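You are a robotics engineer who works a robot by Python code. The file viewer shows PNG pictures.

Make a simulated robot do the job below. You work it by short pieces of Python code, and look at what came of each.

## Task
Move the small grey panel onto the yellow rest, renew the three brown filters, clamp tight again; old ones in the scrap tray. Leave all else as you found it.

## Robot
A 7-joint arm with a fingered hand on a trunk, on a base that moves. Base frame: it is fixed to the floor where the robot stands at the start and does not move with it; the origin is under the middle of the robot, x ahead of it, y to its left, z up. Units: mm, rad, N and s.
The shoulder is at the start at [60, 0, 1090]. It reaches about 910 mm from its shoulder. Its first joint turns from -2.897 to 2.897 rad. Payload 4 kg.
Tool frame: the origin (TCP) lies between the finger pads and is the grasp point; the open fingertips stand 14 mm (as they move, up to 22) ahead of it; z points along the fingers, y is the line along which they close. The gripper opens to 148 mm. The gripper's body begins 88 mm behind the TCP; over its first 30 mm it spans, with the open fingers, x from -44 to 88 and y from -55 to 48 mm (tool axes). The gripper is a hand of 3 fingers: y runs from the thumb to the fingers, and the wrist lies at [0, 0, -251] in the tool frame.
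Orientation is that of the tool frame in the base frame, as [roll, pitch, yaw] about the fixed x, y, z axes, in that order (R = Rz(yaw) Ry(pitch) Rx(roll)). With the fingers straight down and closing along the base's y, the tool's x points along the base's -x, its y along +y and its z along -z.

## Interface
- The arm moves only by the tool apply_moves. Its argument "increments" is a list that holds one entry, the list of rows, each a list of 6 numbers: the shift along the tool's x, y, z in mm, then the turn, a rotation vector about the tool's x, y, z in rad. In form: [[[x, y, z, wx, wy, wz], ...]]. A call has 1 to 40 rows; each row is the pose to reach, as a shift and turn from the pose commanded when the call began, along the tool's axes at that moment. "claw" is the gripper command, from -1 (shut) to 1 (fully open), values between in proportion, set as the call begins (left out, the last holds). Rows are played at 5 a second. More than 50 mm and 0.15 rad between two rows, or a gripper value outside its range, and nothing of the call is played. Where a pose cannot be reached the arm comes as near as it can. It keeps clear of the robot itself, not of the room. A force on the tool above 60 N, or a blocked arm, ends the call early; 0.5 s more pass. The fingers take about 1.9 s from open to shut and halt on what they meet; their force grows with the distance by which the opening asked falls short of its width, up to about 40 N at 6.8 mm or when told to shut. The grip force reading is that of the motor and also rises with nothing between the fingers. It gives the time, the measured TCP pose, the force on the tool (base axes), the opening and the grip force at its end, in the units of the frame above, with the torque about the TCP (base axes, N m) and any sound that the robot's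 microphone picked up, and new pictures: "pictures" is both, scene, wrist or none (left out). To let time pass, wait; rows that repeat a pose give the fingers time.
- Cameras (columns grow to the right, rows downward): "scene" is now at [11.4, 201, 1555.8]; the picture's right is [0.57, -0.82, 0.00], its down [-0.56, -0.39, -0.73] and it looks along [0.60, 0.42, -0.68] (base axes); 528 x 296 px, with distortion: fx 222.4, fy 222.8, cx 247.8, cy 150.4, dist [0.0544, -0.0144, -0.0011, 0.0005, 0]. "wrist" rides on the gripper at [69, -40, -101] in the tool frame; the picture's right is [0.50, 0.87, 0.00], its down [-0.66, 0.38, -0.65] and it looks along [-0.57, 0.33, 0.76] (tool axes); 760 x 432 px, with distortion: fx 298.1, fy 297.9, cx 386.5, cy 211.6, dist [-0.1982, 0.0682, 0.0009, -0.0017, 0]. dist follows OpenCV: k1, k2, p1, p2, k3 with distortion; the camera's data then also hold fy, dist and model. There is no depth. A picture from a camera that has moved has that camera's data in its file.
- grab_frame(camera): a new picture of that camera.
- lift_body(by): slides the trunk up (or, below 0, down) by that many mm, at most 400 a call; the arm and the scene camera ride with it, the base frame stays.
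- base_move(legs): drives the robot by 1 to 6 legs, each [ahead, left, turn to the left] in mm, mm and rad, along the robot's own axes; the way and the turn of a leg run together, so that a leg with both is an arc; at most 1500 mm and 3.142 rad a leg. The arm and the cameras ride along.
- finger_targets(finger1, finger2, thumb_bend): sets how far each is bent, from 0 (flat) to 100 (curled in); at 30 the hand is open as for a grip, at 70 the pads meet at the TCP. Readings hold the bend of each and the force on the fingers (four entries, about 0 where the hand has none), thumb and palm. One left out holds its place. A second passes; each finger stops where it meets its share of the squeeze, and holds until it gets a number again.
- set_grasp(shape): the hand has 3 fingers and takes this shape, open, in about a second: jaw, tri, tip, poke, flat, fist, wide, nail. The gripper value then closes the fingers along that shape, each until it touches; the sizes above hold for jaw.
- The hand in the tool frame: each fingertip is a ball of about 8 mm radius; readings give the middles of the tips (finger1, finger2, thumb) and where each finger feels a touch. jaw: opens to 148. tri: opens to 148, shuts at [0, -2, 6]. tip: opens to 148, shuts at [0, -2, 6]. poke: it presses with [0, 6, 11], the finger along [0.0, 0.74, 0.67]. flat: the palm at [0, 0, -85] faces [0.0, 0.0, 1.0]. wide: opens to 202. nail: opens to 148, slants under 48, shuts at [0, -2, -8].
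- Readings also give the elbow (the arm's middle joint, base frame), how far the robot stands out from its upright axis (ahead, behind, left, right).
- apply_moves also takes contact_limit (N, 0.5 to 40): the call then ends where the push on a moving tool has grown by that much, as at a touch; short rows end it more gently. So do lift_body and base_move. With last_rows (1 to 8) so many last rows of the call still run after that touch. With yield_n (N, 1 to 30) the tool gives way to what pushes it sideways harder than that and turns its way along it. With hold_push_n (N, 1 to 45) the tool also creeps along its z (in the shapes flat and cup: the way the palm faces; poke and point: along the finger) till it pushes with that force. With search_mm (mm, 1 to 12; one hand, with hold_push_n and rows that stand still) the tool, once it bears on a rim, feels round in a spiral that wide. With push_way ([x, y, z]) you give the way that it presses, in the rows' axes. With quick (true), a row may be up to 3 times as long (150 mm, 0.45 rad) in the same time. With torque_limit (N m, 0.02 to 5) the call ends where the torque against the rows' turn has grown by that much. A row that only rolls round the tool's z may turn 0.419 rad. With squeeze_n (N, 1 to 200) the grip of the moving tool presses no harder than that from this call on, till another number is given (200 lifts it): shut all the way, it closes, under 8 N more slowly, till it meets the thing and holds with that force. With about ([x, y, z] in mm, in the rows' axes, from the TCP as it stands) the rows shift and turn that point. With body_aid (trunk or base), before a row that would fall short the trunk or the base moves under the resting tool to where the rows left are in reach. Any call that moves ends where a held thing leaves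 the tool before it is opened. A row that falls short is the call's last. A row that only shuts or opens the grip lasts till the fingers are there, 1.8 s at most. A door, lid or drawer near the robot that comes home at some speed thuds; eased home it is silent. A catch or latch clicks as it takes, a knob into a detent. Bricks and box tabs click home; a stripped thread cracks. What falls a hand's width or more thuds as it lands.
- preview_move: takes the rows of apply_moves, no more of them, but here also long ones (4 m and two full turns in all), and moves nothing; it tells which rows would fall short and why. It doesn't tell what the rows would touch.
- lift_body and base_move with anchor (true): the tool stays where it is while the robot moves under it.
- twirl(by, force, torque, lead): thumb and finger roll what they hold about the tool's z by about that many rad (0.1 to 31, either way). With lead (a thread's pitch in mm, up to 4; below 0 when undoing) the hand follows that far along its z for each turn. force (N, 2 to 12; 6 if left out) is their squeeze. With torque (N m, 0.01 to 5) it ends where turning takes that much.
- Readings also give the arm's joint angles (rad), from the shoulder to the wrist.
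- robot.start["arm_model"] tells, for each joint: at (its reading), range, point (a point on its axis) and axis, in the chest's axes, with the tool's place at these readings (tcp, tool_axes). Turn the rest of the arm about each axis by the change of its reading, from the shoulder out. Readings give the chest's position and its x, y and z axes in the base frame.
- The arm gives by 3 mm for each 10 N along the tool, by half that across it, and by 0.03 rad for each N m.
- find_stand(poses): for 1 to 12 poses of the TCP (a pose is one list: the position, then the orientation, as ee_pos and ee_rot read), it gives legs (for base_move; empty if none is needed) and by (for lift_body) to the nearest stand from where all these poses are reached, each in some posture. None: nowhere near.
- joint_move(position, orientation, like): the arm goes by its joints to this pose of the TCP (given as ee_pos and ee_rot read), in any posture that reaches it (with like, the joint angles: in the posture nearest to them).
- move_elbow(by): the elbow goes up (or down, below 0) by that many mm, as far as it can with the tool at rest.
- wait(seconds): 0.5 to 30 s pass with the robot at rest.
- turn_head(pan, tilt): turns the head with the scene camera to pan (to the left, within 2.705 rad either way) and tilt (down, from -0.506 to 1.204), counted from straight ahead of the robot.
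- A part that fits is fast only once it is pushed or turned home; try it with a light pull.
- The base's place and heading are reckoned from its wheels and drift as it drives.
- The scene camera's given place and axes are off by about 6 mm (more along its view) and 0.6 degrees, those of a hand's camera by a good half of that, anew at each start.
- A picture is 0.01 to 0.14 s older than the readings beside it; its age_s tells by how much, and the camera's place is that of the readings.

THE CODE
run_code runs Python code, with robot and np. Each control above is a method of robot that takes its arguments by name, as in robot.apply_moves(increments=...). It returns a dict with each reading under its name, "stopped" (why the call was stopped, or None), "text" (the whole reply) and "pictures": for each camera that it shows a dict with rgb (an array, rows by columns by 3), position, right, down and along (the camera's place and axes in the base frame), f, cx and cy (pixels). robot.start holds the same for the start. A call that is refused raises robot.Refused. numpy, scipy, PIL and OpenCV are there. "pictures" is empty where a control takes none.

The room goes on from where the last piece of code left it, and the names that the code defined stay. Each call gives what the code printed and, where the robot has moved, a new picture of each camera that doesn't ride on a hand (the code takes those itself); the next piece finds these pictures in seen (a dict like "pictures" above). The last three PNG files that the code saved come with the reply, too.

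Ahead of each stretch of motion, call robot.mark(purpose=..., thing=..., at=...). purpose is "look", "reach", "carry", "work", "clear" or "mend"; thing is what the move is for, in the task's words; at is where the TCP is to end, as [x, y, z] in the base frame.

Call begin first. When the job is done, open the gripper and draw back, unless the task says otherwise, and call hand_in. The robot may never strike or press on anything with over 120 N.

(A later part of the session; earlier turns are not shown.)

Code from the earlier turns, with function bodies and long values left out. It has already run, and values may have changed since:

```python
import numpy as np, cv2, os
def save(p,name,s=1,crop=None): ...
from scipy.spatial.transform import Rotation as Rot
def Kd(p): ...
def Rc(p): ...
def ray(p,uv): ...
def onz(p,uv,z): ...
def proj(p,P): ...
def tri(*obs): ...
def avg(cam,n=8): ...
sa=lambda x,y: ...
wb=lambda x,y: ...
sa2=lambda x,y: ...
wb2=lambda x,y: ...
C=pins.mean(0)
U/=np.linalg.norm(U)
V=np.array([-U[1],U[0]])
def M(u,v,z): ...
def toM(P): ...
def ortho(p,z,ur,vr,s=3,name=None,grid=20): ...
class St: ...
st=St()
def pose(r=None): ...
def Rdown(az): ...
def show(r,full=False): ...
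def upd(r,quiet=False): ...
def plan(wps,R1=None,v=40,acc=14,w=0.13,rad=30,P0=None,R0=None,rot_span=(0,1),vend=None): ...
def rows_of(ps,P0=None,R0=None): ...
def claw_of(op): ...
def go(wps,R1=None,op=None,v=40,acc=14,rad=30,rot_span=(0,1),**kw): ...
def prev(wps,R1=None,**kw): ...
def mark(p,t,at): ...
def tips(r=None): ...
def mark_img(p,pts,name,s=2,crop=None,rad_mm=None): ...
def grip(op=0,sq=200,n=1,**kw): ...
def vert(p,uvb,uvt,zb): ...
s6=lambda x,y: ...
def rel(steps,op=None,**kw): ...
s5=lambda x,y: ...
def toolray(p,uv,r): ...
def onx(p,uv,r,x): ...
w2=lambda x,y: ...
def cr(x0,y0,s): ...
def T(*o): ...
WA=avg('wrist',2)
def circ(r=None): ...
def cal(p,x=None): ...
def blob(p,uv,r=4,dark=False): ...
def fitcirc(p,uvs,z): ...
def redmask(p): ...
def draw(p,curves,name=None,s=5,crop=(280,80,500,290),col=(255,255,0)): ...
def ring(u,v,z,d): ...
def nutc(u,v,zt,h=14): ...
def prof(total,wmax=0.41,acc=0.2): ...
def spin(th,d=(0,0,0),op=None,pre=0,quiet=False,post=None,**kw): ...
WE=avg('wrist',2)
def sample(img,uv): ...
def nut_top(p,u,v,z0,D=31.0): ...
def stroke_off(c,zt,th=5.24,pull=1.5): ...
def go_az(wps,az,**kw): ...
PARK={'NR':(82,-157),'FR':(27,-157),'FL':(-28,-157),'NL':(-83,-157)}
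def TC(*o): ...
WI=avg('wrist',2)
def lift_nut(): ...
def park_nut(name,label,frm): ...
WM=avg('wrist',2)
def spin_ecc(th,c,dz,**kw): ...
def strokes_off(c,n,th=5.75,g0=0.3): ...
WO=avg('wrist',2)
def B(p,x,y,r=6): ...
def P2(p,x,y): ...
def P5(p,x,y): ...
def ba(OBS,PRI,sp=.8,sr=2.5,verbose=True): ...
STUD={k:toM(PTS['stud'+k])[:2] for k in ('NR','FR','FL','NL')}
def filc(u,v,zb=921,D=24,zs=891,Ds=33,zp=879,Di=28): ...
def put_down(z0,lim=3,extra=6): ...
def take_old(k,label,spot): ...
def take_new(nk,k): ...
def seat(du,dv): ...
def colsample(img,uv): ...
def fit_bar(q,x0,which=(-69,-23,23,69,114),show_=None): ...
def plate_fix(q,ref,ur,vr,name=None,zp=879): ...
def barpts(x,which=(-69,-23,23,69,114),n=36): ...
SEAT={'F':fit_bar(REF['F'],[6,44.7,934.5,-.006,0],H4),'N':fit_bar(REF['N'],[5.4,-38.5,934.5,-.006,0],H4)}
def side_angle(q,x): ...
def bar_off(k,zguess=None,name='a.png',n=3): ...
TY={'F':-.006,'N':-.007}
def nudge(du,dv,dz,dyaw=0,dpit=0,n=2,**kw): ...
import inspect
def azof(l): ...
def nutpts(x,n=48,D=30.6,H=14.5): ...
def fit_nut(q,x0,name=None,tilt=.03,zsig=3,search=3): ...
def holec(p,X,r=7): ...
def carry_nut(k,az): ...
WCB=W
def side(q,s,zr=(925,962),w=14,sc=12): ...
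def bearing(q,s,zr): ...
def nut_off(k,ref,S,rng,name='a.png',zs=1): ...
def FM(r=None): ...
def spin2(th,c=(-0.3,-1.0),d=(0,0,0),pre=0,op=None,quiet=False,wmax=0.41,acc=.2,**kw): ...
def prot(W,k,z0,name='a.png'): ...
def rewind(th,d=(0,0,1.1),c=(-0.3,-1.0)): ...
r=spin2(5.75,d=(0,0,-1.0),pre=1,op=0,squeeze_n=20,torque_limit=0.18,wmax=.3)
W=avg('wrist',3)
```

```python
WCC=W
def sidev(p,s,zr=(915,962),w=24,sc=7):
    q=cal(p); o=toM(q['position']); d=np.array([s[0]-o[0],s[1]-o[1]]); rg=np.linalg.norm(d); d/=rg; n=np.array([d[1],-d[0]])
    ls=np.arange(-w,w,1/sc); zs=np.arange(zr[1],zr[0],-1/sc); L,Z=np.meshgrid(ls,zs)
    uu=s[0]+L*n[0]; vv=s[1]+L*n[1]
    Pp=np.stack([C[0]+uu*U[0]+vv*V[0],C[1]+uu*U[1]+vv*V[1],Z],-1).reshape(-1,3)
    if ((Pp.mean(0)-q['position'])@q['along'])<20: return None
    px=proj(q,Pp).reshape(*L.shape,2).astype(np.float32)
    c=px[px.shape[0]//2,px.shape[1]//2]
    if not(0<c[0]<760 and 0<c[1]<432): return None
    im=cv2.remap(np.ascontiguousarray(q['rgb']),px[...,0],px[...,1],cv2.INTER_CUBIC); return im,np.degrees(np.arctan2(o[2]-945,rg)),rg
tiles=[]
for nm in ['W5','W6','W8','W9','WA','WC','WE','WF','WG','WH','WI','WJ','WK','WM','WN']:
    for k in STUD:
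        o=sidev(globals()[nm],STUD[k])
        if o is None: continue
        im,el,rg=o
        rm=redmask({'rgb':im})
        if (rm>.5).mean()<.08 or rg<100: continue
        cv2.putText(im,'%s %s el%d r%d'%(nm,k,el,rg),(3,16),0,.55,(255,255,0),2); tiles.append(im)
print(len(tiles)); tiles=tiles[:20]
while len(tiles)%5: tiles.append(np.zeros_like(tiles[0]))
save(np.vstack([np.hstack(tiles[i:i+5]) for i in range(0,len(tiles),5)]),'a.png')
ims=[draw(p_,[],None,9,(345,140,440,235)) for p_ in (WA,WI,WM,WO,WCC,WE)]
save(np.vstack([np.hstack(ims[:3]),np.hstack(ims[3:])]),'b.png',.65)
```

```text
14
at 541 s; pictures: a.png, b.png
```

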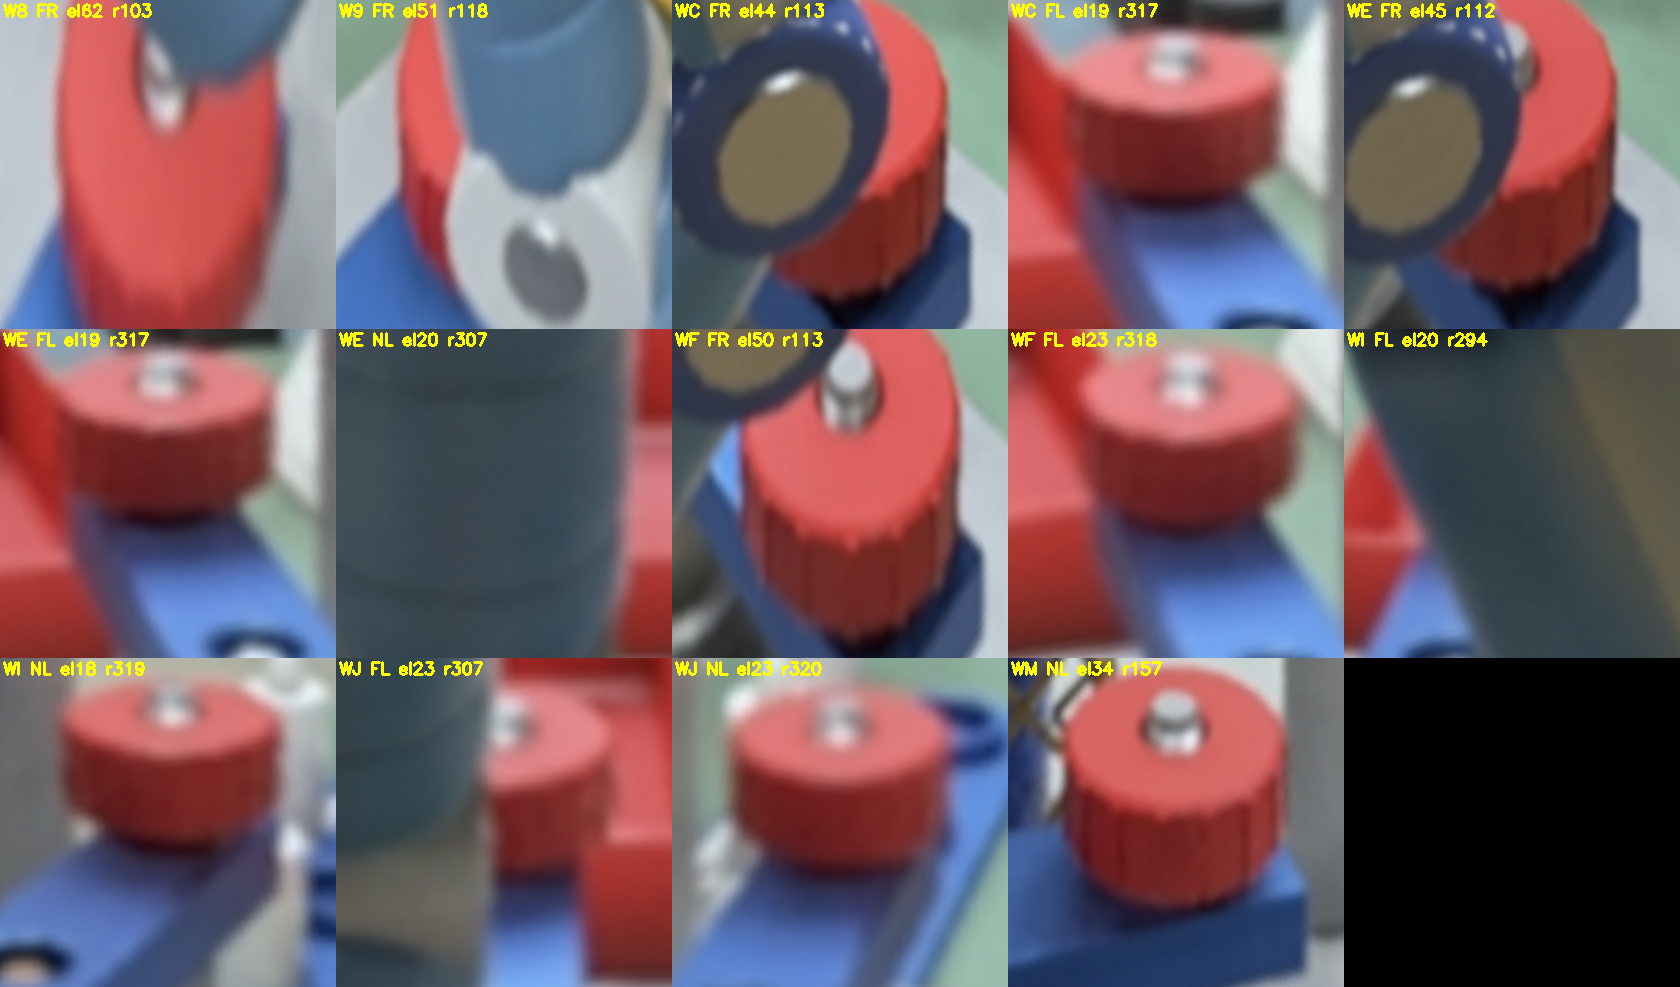

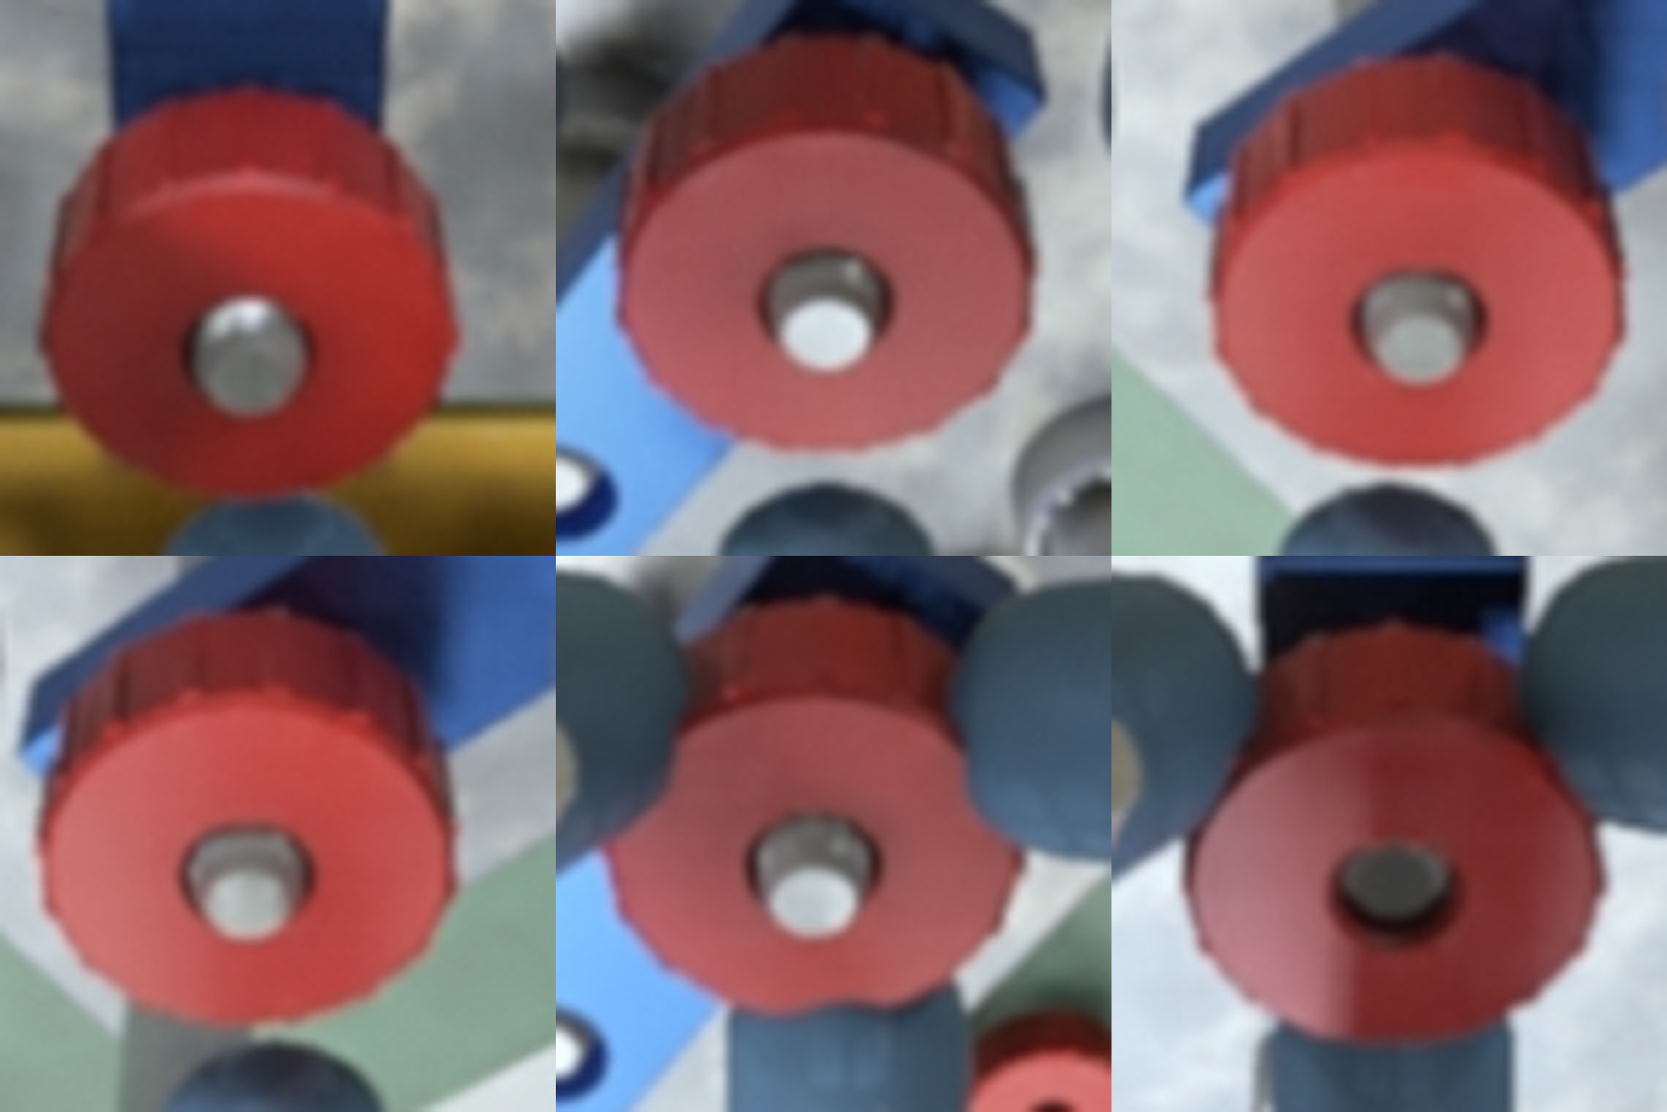

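```python
r=rewind(-4.0,(0.3,0.6,-1.3))
r=spin2(4.0,d=(0,0,-0.5),pre=1,op=0,squeeze_n=20,torque_limit=0.18,wmax=.2,acc=.1); print(r['text'])
W=avg('wrist',3); p_=prot(W,'NR',951)
```

```text
rewound t 544.3 M [118.1 -37.2 950.6] az 0.95 op 41.1 F [-0.8  0.3  0.5] 
t 550.0 M [120.5 -41.5 948.6] az -3.05 j7 2.62 op 27.4 ff [11.4, 13.7, 14.5] F [ 0.2 -1.  -0.4] Tz 0.03  []
t: 550.0
ee_pos: [541.1, 183.6, 948.6]
ee_rot: [-3.141, 0.004, -1.202]
contact_force: [-0.9, -0.5, -0.4]
wrist_torque: [0.0, 0.02, 0.03]
opening: 27.4
grip_force: 18.7
shape: tip
bend: [65.0, 64.0, 62.0]
finger forces: [11.4, 13.7, 0.0, 0.1, 14.5, 0.0]
fingertips: [[15.9, 9.3, 4.5], [-17.5, 8.9, 5.2], [0.6, -21.7, 4.7]]
touch: [[12.3, 5.2, 5.5], [-12.9, 4.6, 4.7], [0.6, -18.0, 4.9]]
joint angles: [0.126, 0.51, -0.028, 1.709, 0.023, 0.925, 2.615]
elbow: [263.7, 223.0, 1366.5]
joints allow a turn about the tool's z of: [1.222, -6.283]
trunk travel left (down, up): [-524.0, 66.0]
robot x, y, heading: [5.6, 247.9, 0.003]
stands out: [618.0, 294.0, 329.0, 299.0]
chest position: [10.9, 249.0, 1089.5]
chest axes: [[1.0, 0.0047, -0.0001], [-0.0047, 1.0, 0.0], [0.0001, 0.0, 1.0]]
head pan, tilt: [0.0, 0.901]
   nut [120.1 -39.7 951.1] stud above nut top 5.25 (miss 0.1 px)
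at 550 s; pictures: scene, a.png
```

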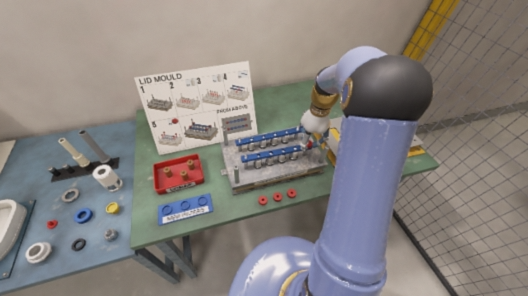

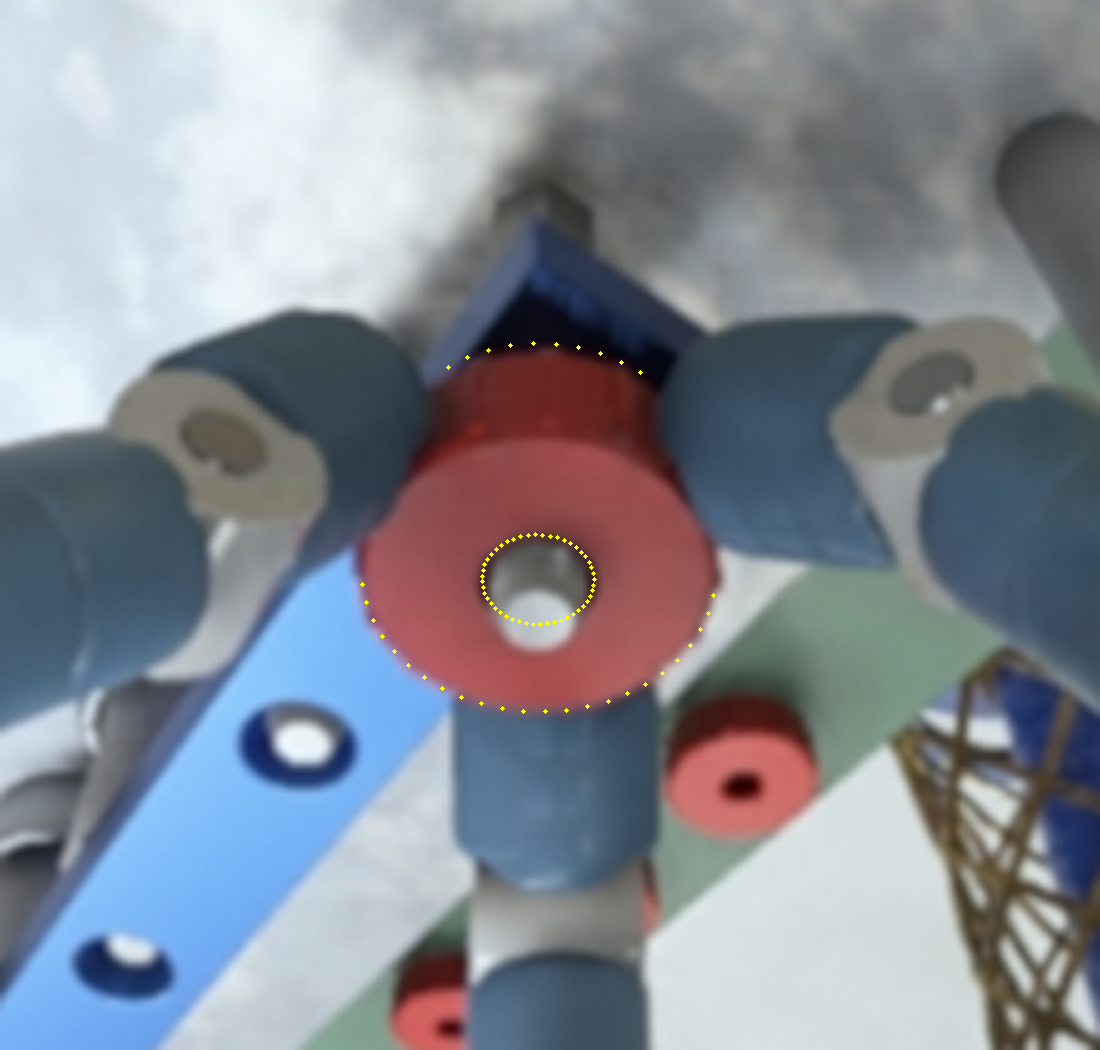

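```python
WCD=W
save(np.vstack([WCC['rgb'][170:,150:470],WCD['rgb'][170:,150:470]]),'a.png',3)
S=avg('scene',10); save(S,'b.png',10,(225,115,335,195))
```

```text
at 550 s; pictures: a.png, b.png
```

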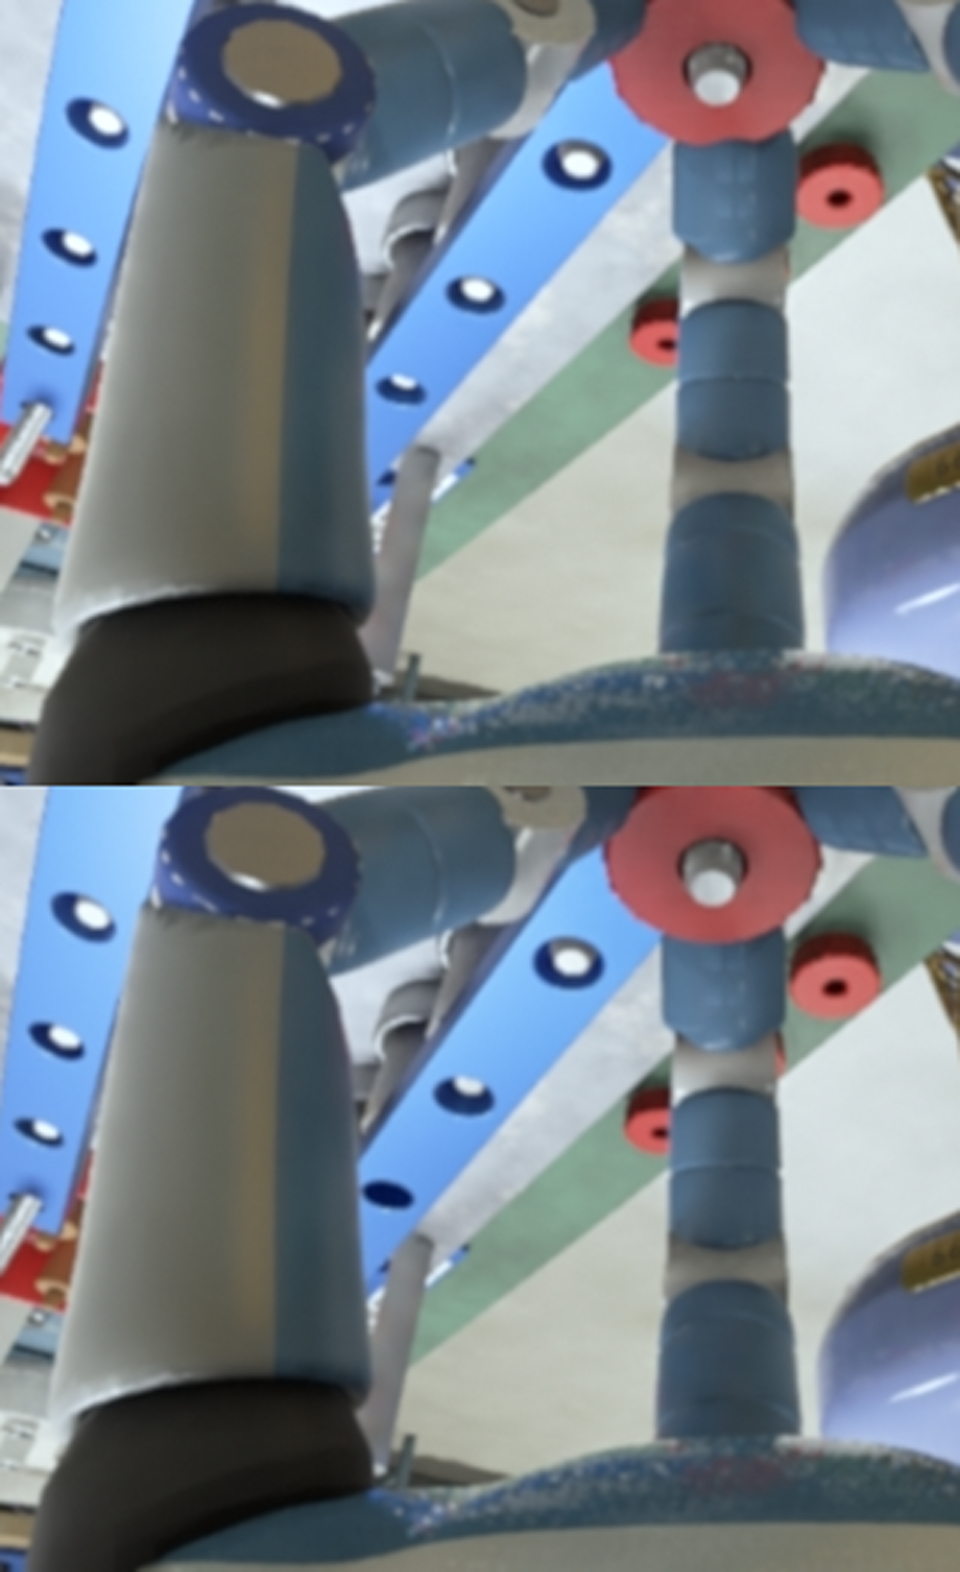

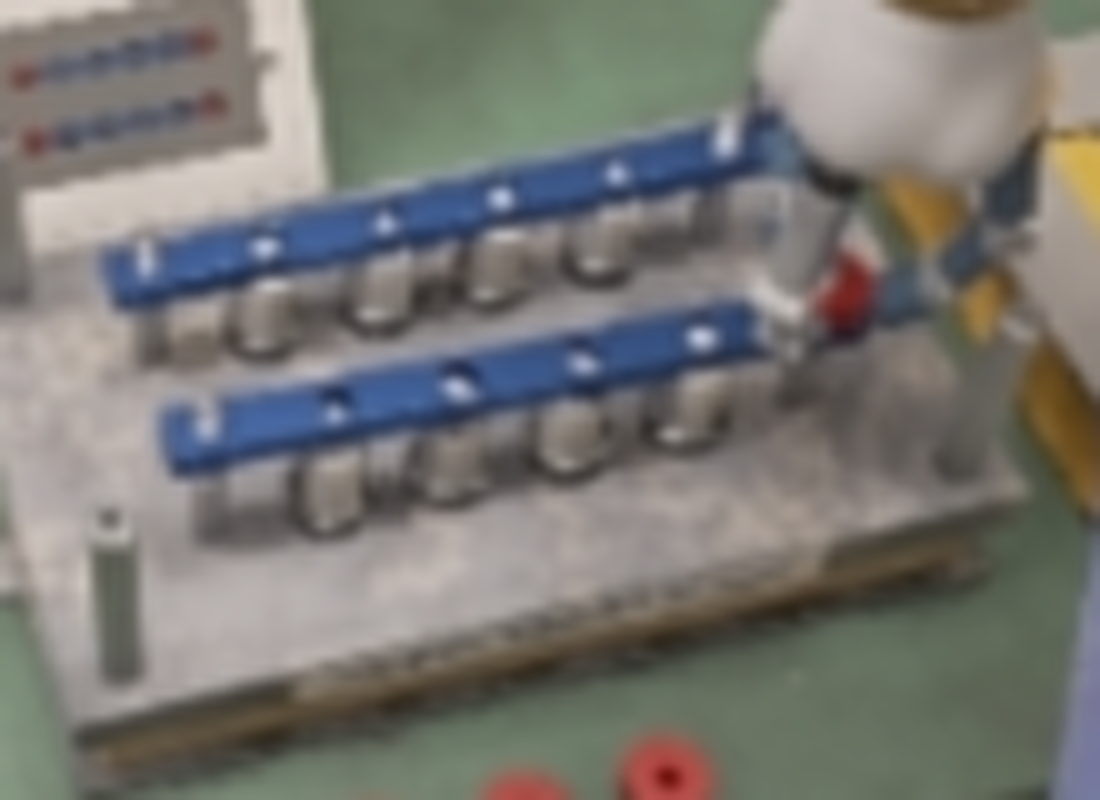

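```python
rows=[[0,0,float(-1.2*x),0,0,float(-6.15*x)] for x in prof(6.15)]
print(robot.preview_move(increments=[rows])['text'])
mark('mend','red nut (near right)',M(*STUD['NR'],950.5))
r=spin2(-6.15,d=(0,0,1.3),torque_limit=0.25)
W=avg('wrist',4); WCE=W; p_=prot(W,'NR',951,None)
save(np.vstack([WCC['rgb'][170:,150:470],WCE['rgb'][170:,150:470]]),'a.png',3)
S=avg('scene',10); save(S,'b.png',10,(225,115,335,195))
```

```text
every row is in reach
fingertips at the last pose, as now bent (base frame): [[536.0, 167.0, 946.0], [529.0, 199.0, 947.0], [563.0, 189.0, 947.0]]
t 554.0 M [118.8 -41.9 951.6] az 3.11 j7 -2.83 op 27.6 ff [17.3, 16.4, 19.0] F [-1.5 -4.1 -0.4] Tz -0.03  []
   nut [120.2 -39.4 952.2] stud above nut top 4.10 (miss 0.1 px)
at 554 s; pictures: scene, a.png, b.png
```

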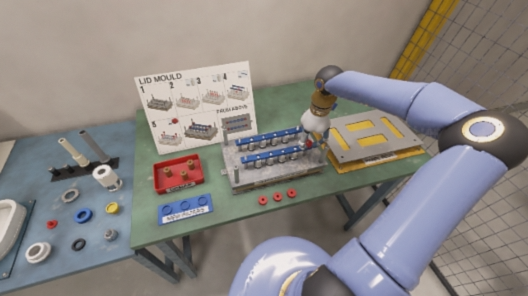

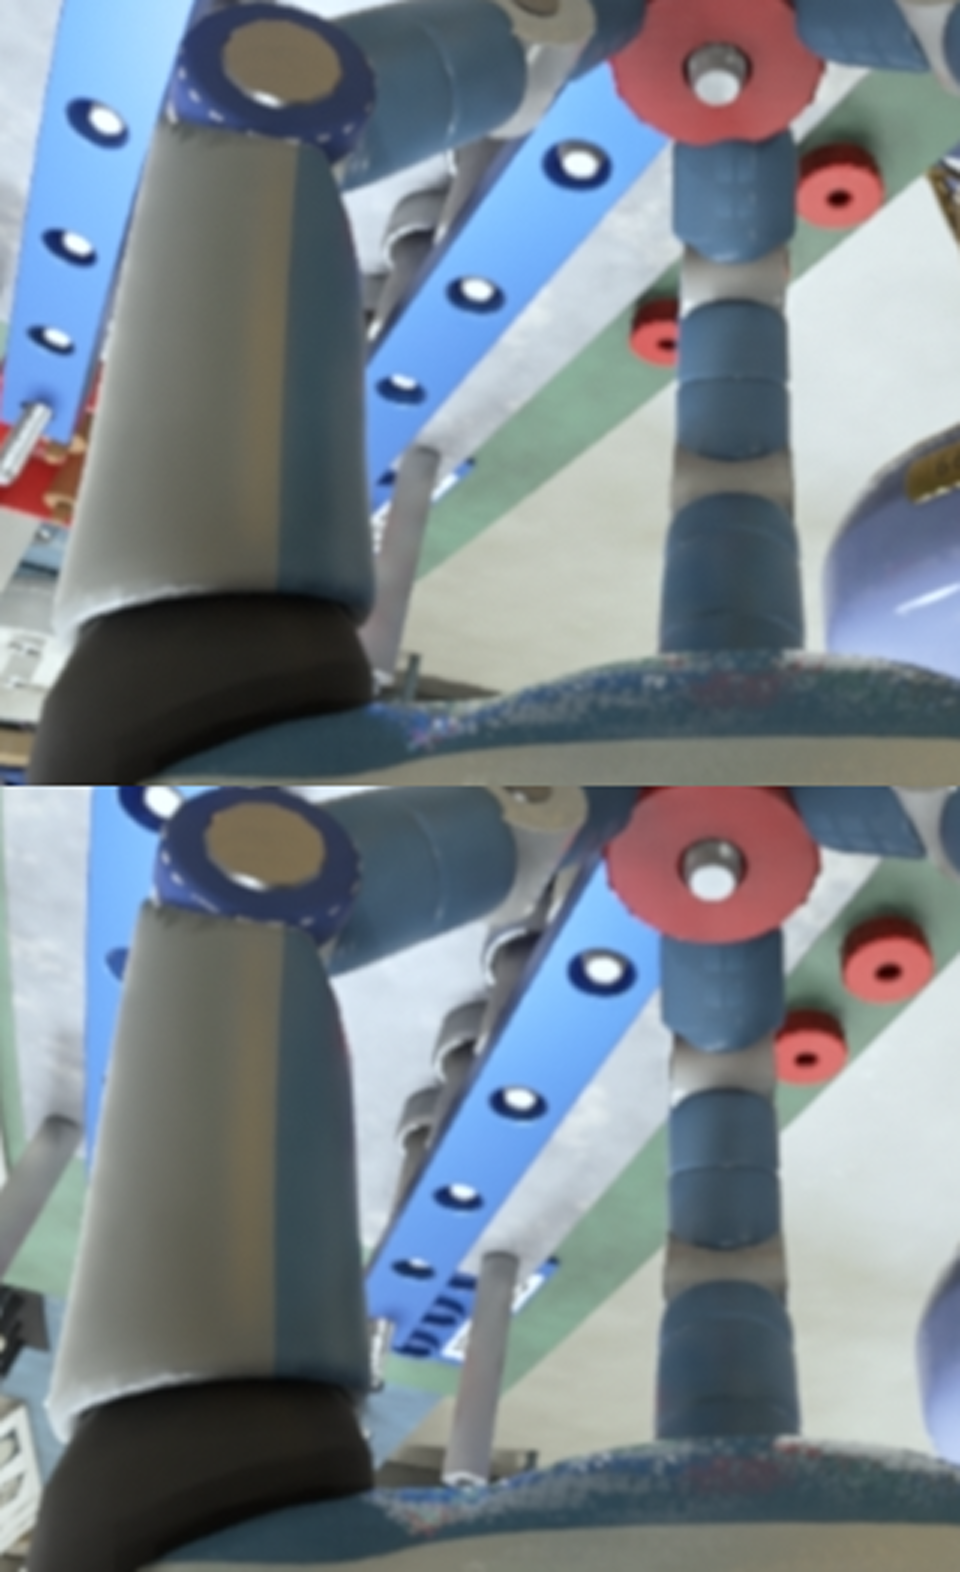

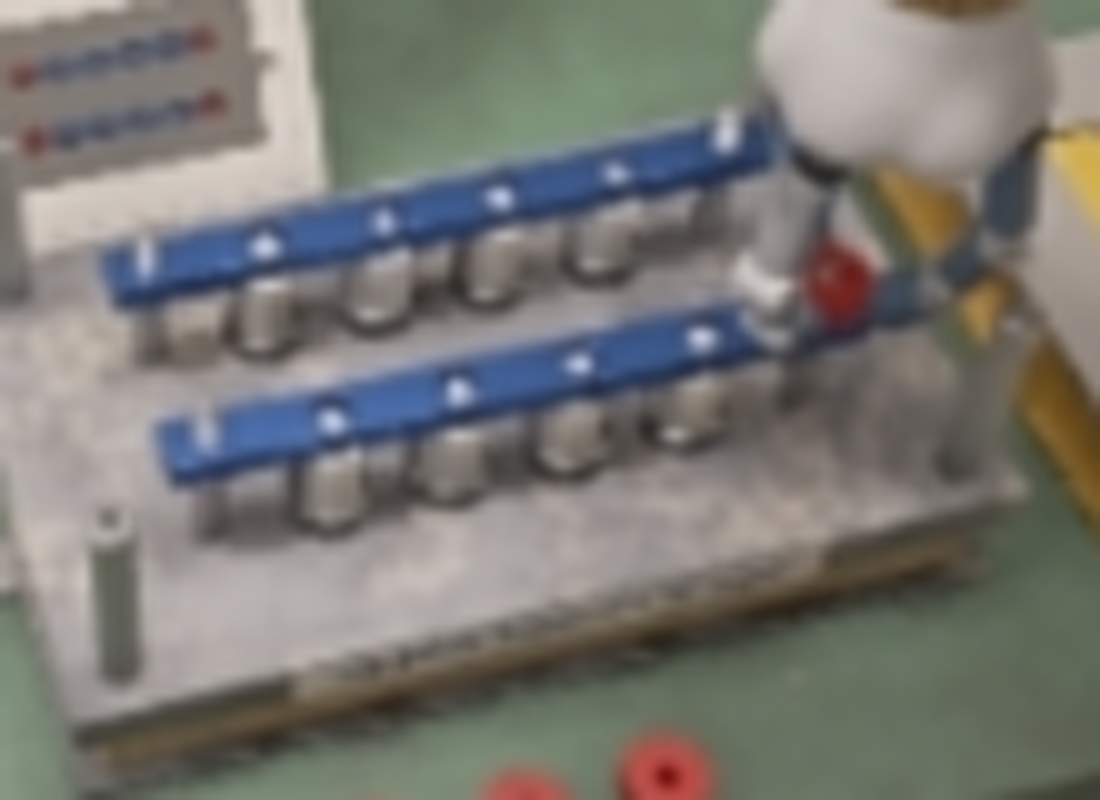

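```python
def holetiles(W_,k,zs=934,sc=9,us=(69,23,-23,-69),q=None):
    q=q or cal(W_); t=[]
    for s in us:
        c=(SEAT[k][0]+s,SEAT[k][1]+TY[k]*s)
        o=sidev(W_,c,(zs-12,zs+12),12,12)
        t.append(o[0] if o else np.zeros((288,288,3),np.uint8))
        if o: cv2.putText(t[-1],'%d el%d'%(s,o[1]),(3,16),0,.55,(255,255,0),2)
    return np.hstack([x[:288,:288] for x in t])
save(np.vstack([holetiles(WI,'F'),holetiles(WCC,'F'),holetiles(WCC,'N'),holetiles(WCE,'N'),holetiles(WCB,'F')]),'a.png')
```

```text
at 554 s; pictures: a.png
```

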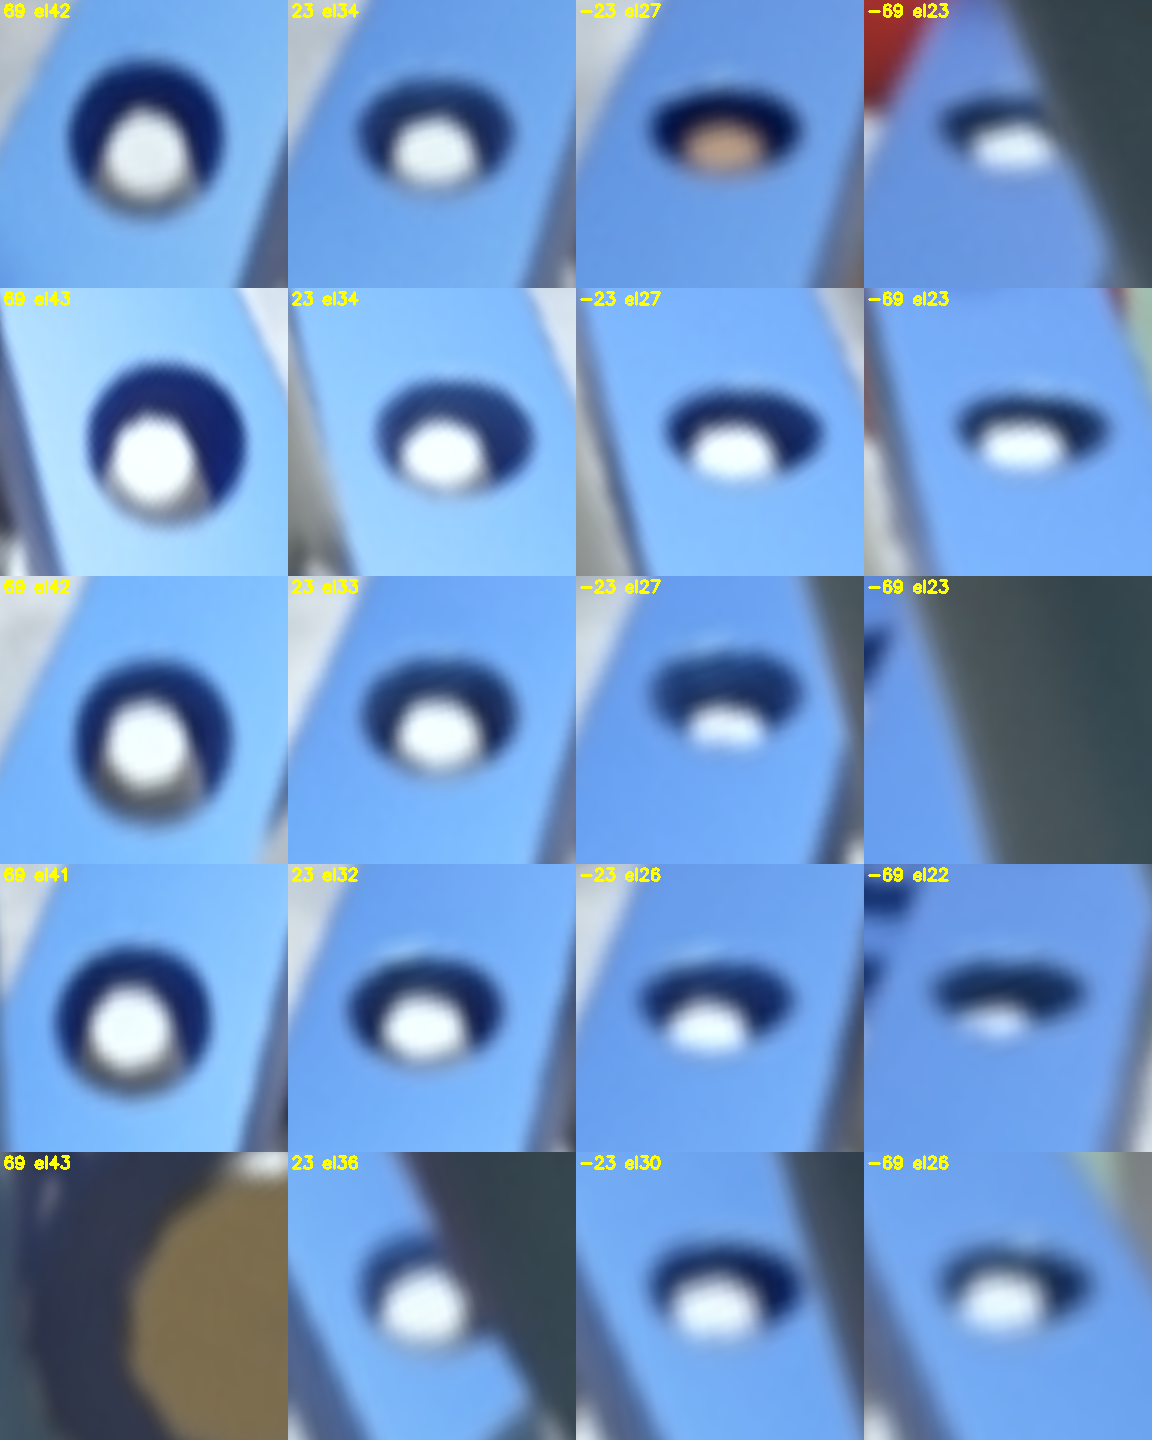

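```python
r=rewind(1.7,(0.6,1.0,0))
r=spin2(-1.7,d=(0,0,0.3),pre=1,op=0,squeeze_n=12,torque_limit=0.25)
W=avg('wrist',4); WCF=W; p_=prot(W,'NR',951,None)
save(np.vstack([holetiles(WI,'F'),holetiles(WCE,'N'),holetiles(WCF,'N')]),'a.png')
```

```text
rewound t 557.0 M [118.6 -38.9 952.5] az 1.40 op 40.8 F [-1.1  0.6 -0.2] 
t 559.9 M [120.  -40.8 952.2] az 3.11 j7 -2.84 op 25.2 ff [9.8, 12.7, 11.5] F [-3.6  0.5  3.3] Tz -0.01  []
   nut [119.1 -40.2 951.9] stud above nut top 3.70 (miss 0.1 px)
at 560 s; pictures: scene, a.png
```

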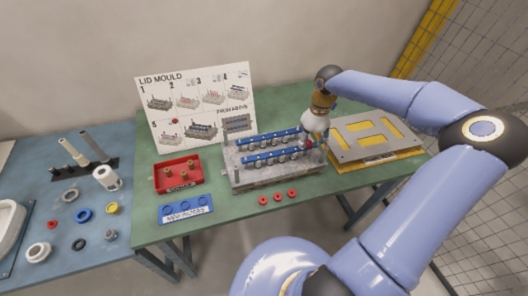

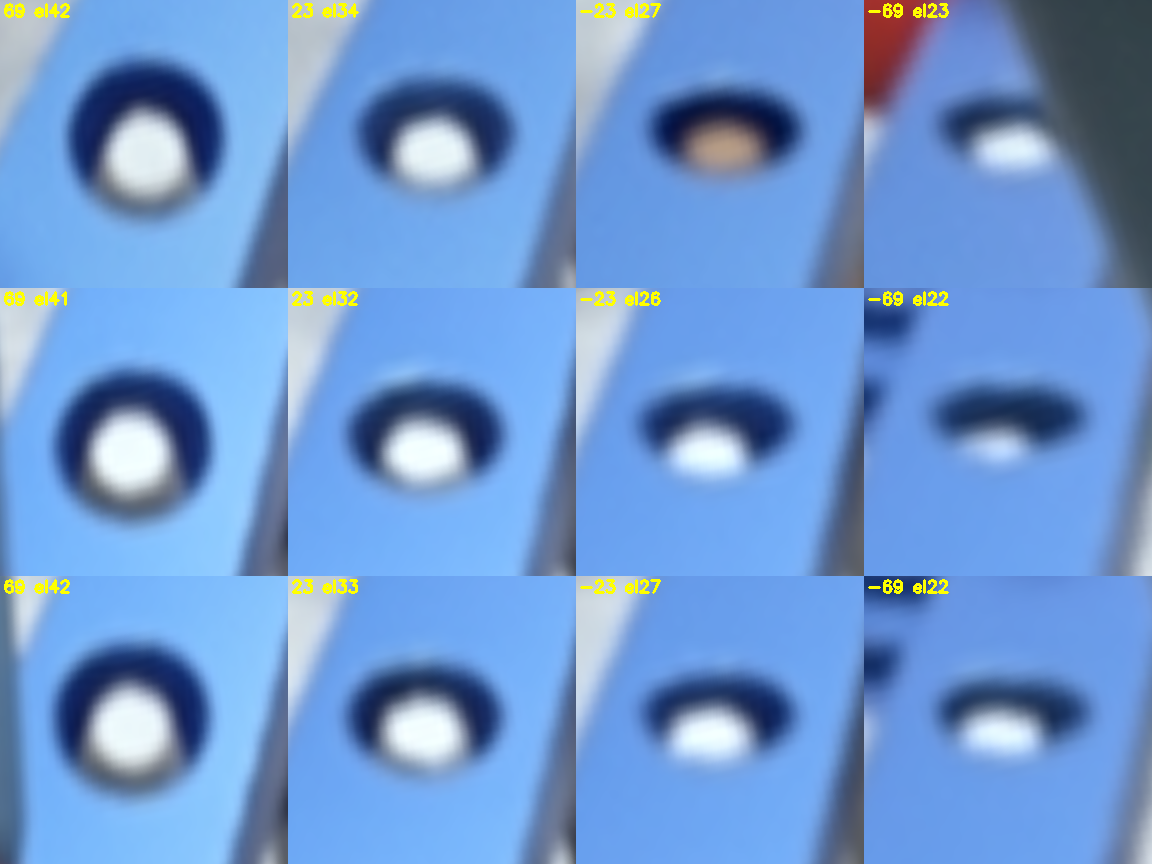

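```python
src=inspect.getsource(go_az).replace("dry=kw.pop('dry',False)","dry=kw.pop('dry',False); lead=kw.pop('lead',0)").replace("    if dry:","    rows=[[0,0,-0.1*(i+1),0,0,0] for i in range(lead)]+rows\n    if dry:")
exec(src)
mark('reach','red nut (near left)',M(*PARK['NL'],837.5))
st.az=3.11; P=toM(pose()[0]); pk=PARK['NL']
r=go_az([M(P[0],P[1],990),M(pk[0],pk[1],990),M(pk[0],pk[1],862)],0.0,op=44,rad=60,rot_span=(.02,.8),lead=2)
W=avg('wrist',3); P=toM(pose()[0]); x=fit_nut(cal(W),(*pk,836.4),'a.png',zsig=.7); print(x,x[:3]-P)
```

```text
t 568.0 stopped None | pos [383.2, 345.2, 861.6] M [ -77.9 -149.6  861.6] az-AZ -0.006 tilt [-0.001 -0.002] | F [-0.5, -0.2, -0.1] T [-0.02, 0.01, 0.0] | open 45.0 grip 0.0 ff [0.0, 0.0, 0.0, 0.1, 0.1, 0.1]
    joints allow a turn about the tool's z of: [4.014, -4.189]
[ -78.802 -153.878  837.313   -0.015   -0.016] [ -0.902  -4.278 -24.287]
at 568 s; pictures: scene, a.png
```

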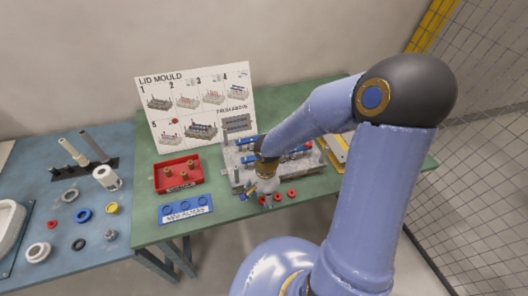

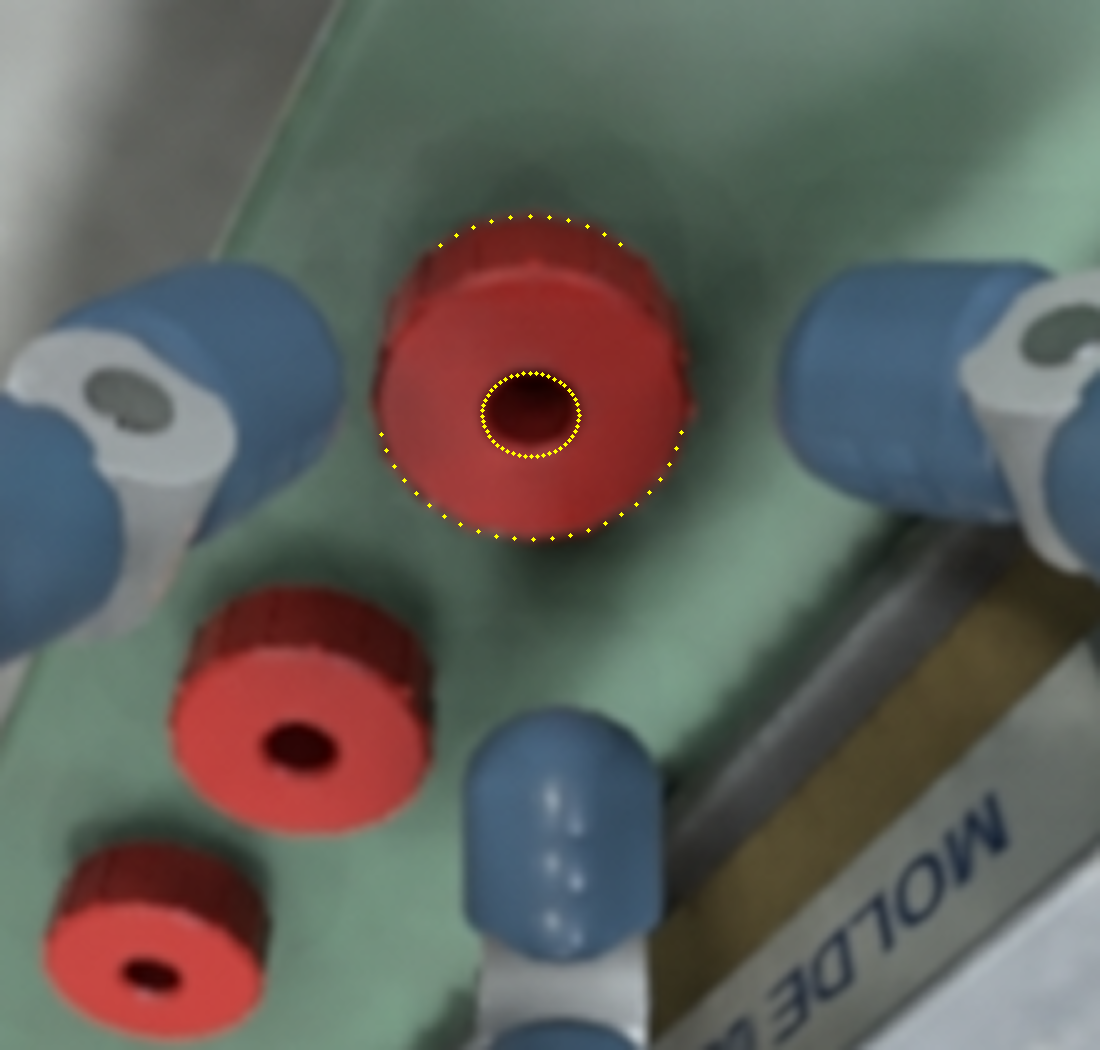

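```python
def pick_nut(k,x,gain=.7):
    P=toM(pose()[0]); d=x[:3]-P; du,dv,dz=d[0]*gain,(d[1]+1.2)*gain,837.3-P[2]
    r=rel([(du*.7,dv*.7,dz*.25),(du,dv,dz*.55),(du,dv,dz*.82),(du,dv,dz)],contact_limit=3)
    W=avg('wrist',2); P=toM(pose()[0]); x=fit_nut(cal(W),(x[0],x[1],836.6),'a.png',zsig=1.5); d=x[:3]-P; print(x,d)
    if r['stopped'] or np.hypot(d[0],d[1]+1.2)>3.5 or abs(d[2])>3: return False
    r=grip(0,12); circ()
    return r['opening']>18 and min(r['finger forces'][i] for i in (0,1,4))>2
if pick_nut('NL',x):
    mark('carry','red nut (near left)',M(*STUD['NL'],957))
    r=carry_nut('NL',3.0); circ()
    W=avg('wrist',4); WCG=W; P=toM(pose()[0]); x=fit_nut(cal(W),(P[0],P[1],P[2]-.5),'a.png',zsig=1); print(x,x[:3]-P)
    draw(W,[ring(*STUD['NL'],934.5,8),ring(x[0],x[1],934.5,8)],'b.png'); save(W,'c.png',1.5)
```

```text
t 569.4 stopped None | pos [381.3, 345.4, 836.9] M [ -78.7 -151.4  836.9] az-AZ -0.006 tilt [-0.001 -0.002] | F [0.4, 0.3, 0.0] T [0.05, -0.02, 0.01] | open 45.0 grip 0.2 ff [0.1, 0.1, 0.0, 0.0, 0.0, 0.0]
    joints allow a turn about the tool's z of: [4.014, -4.189]
[ -78.677 -152.355  838.325   -0.018   -0.018] [ 0.023 -0.955  1.425]
t 570.7 stopped None | pos [381.4, 345.4, 836.8] M [ -78.6 -151.3  836.8] az-AZ -0.006 tilt [-0.001 -0.002] | F [1.1, 0.2, -0.6] T [0.02, 0.02, 0.0] | open 24.5 grip 11.6 ff [4.2, 4.7, 0.0, 0.0, 4.6, 0.0]
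    mean force: [-0.08, 0.0, 0.24]
    touch: [[10.9, 9.1, 6.1], [-14.2, 8.2, 7.0], [-1.8, -11.8, 5.7]]
    joints allow a turn about the tool's z of: [4.014, -4.189]
centre of tips: tool [-0.3  2.5  5.8] radius 20.8 M [ -78.3 -148.8  831. ]
t 577.0 stopped None | pos [481.3, 407.5, 978.9] M [-111.3  -38.3  978.9] az-AZ 2.997 tilt [0.005 0.003] | F [-0.1, -0.1, -0.4] T [0.0, 0.0, 0.01] | open 25.7 grip 12.2 ff [9.6, 11.9, 0.0, 0.1, 8.7, 0.1]
    touch: [[11.8, 8.5, 4.7], [-13.9, 9.1, 5.8], [-0.8, -12.4, 5.3]]
    joints allow a turn about the tool's z of: [5.934, -1.047]
centre of tips: tool [-1.1  2.6  5.1] radius 19.7 M [-112.7  -40.7  973.8]
[-115.65   -41.154  979.662    0.003   -0.022] [-4.35  -2.854  0.762]
at 577 s; pictures: scene, a.png, b.png, c.png
```

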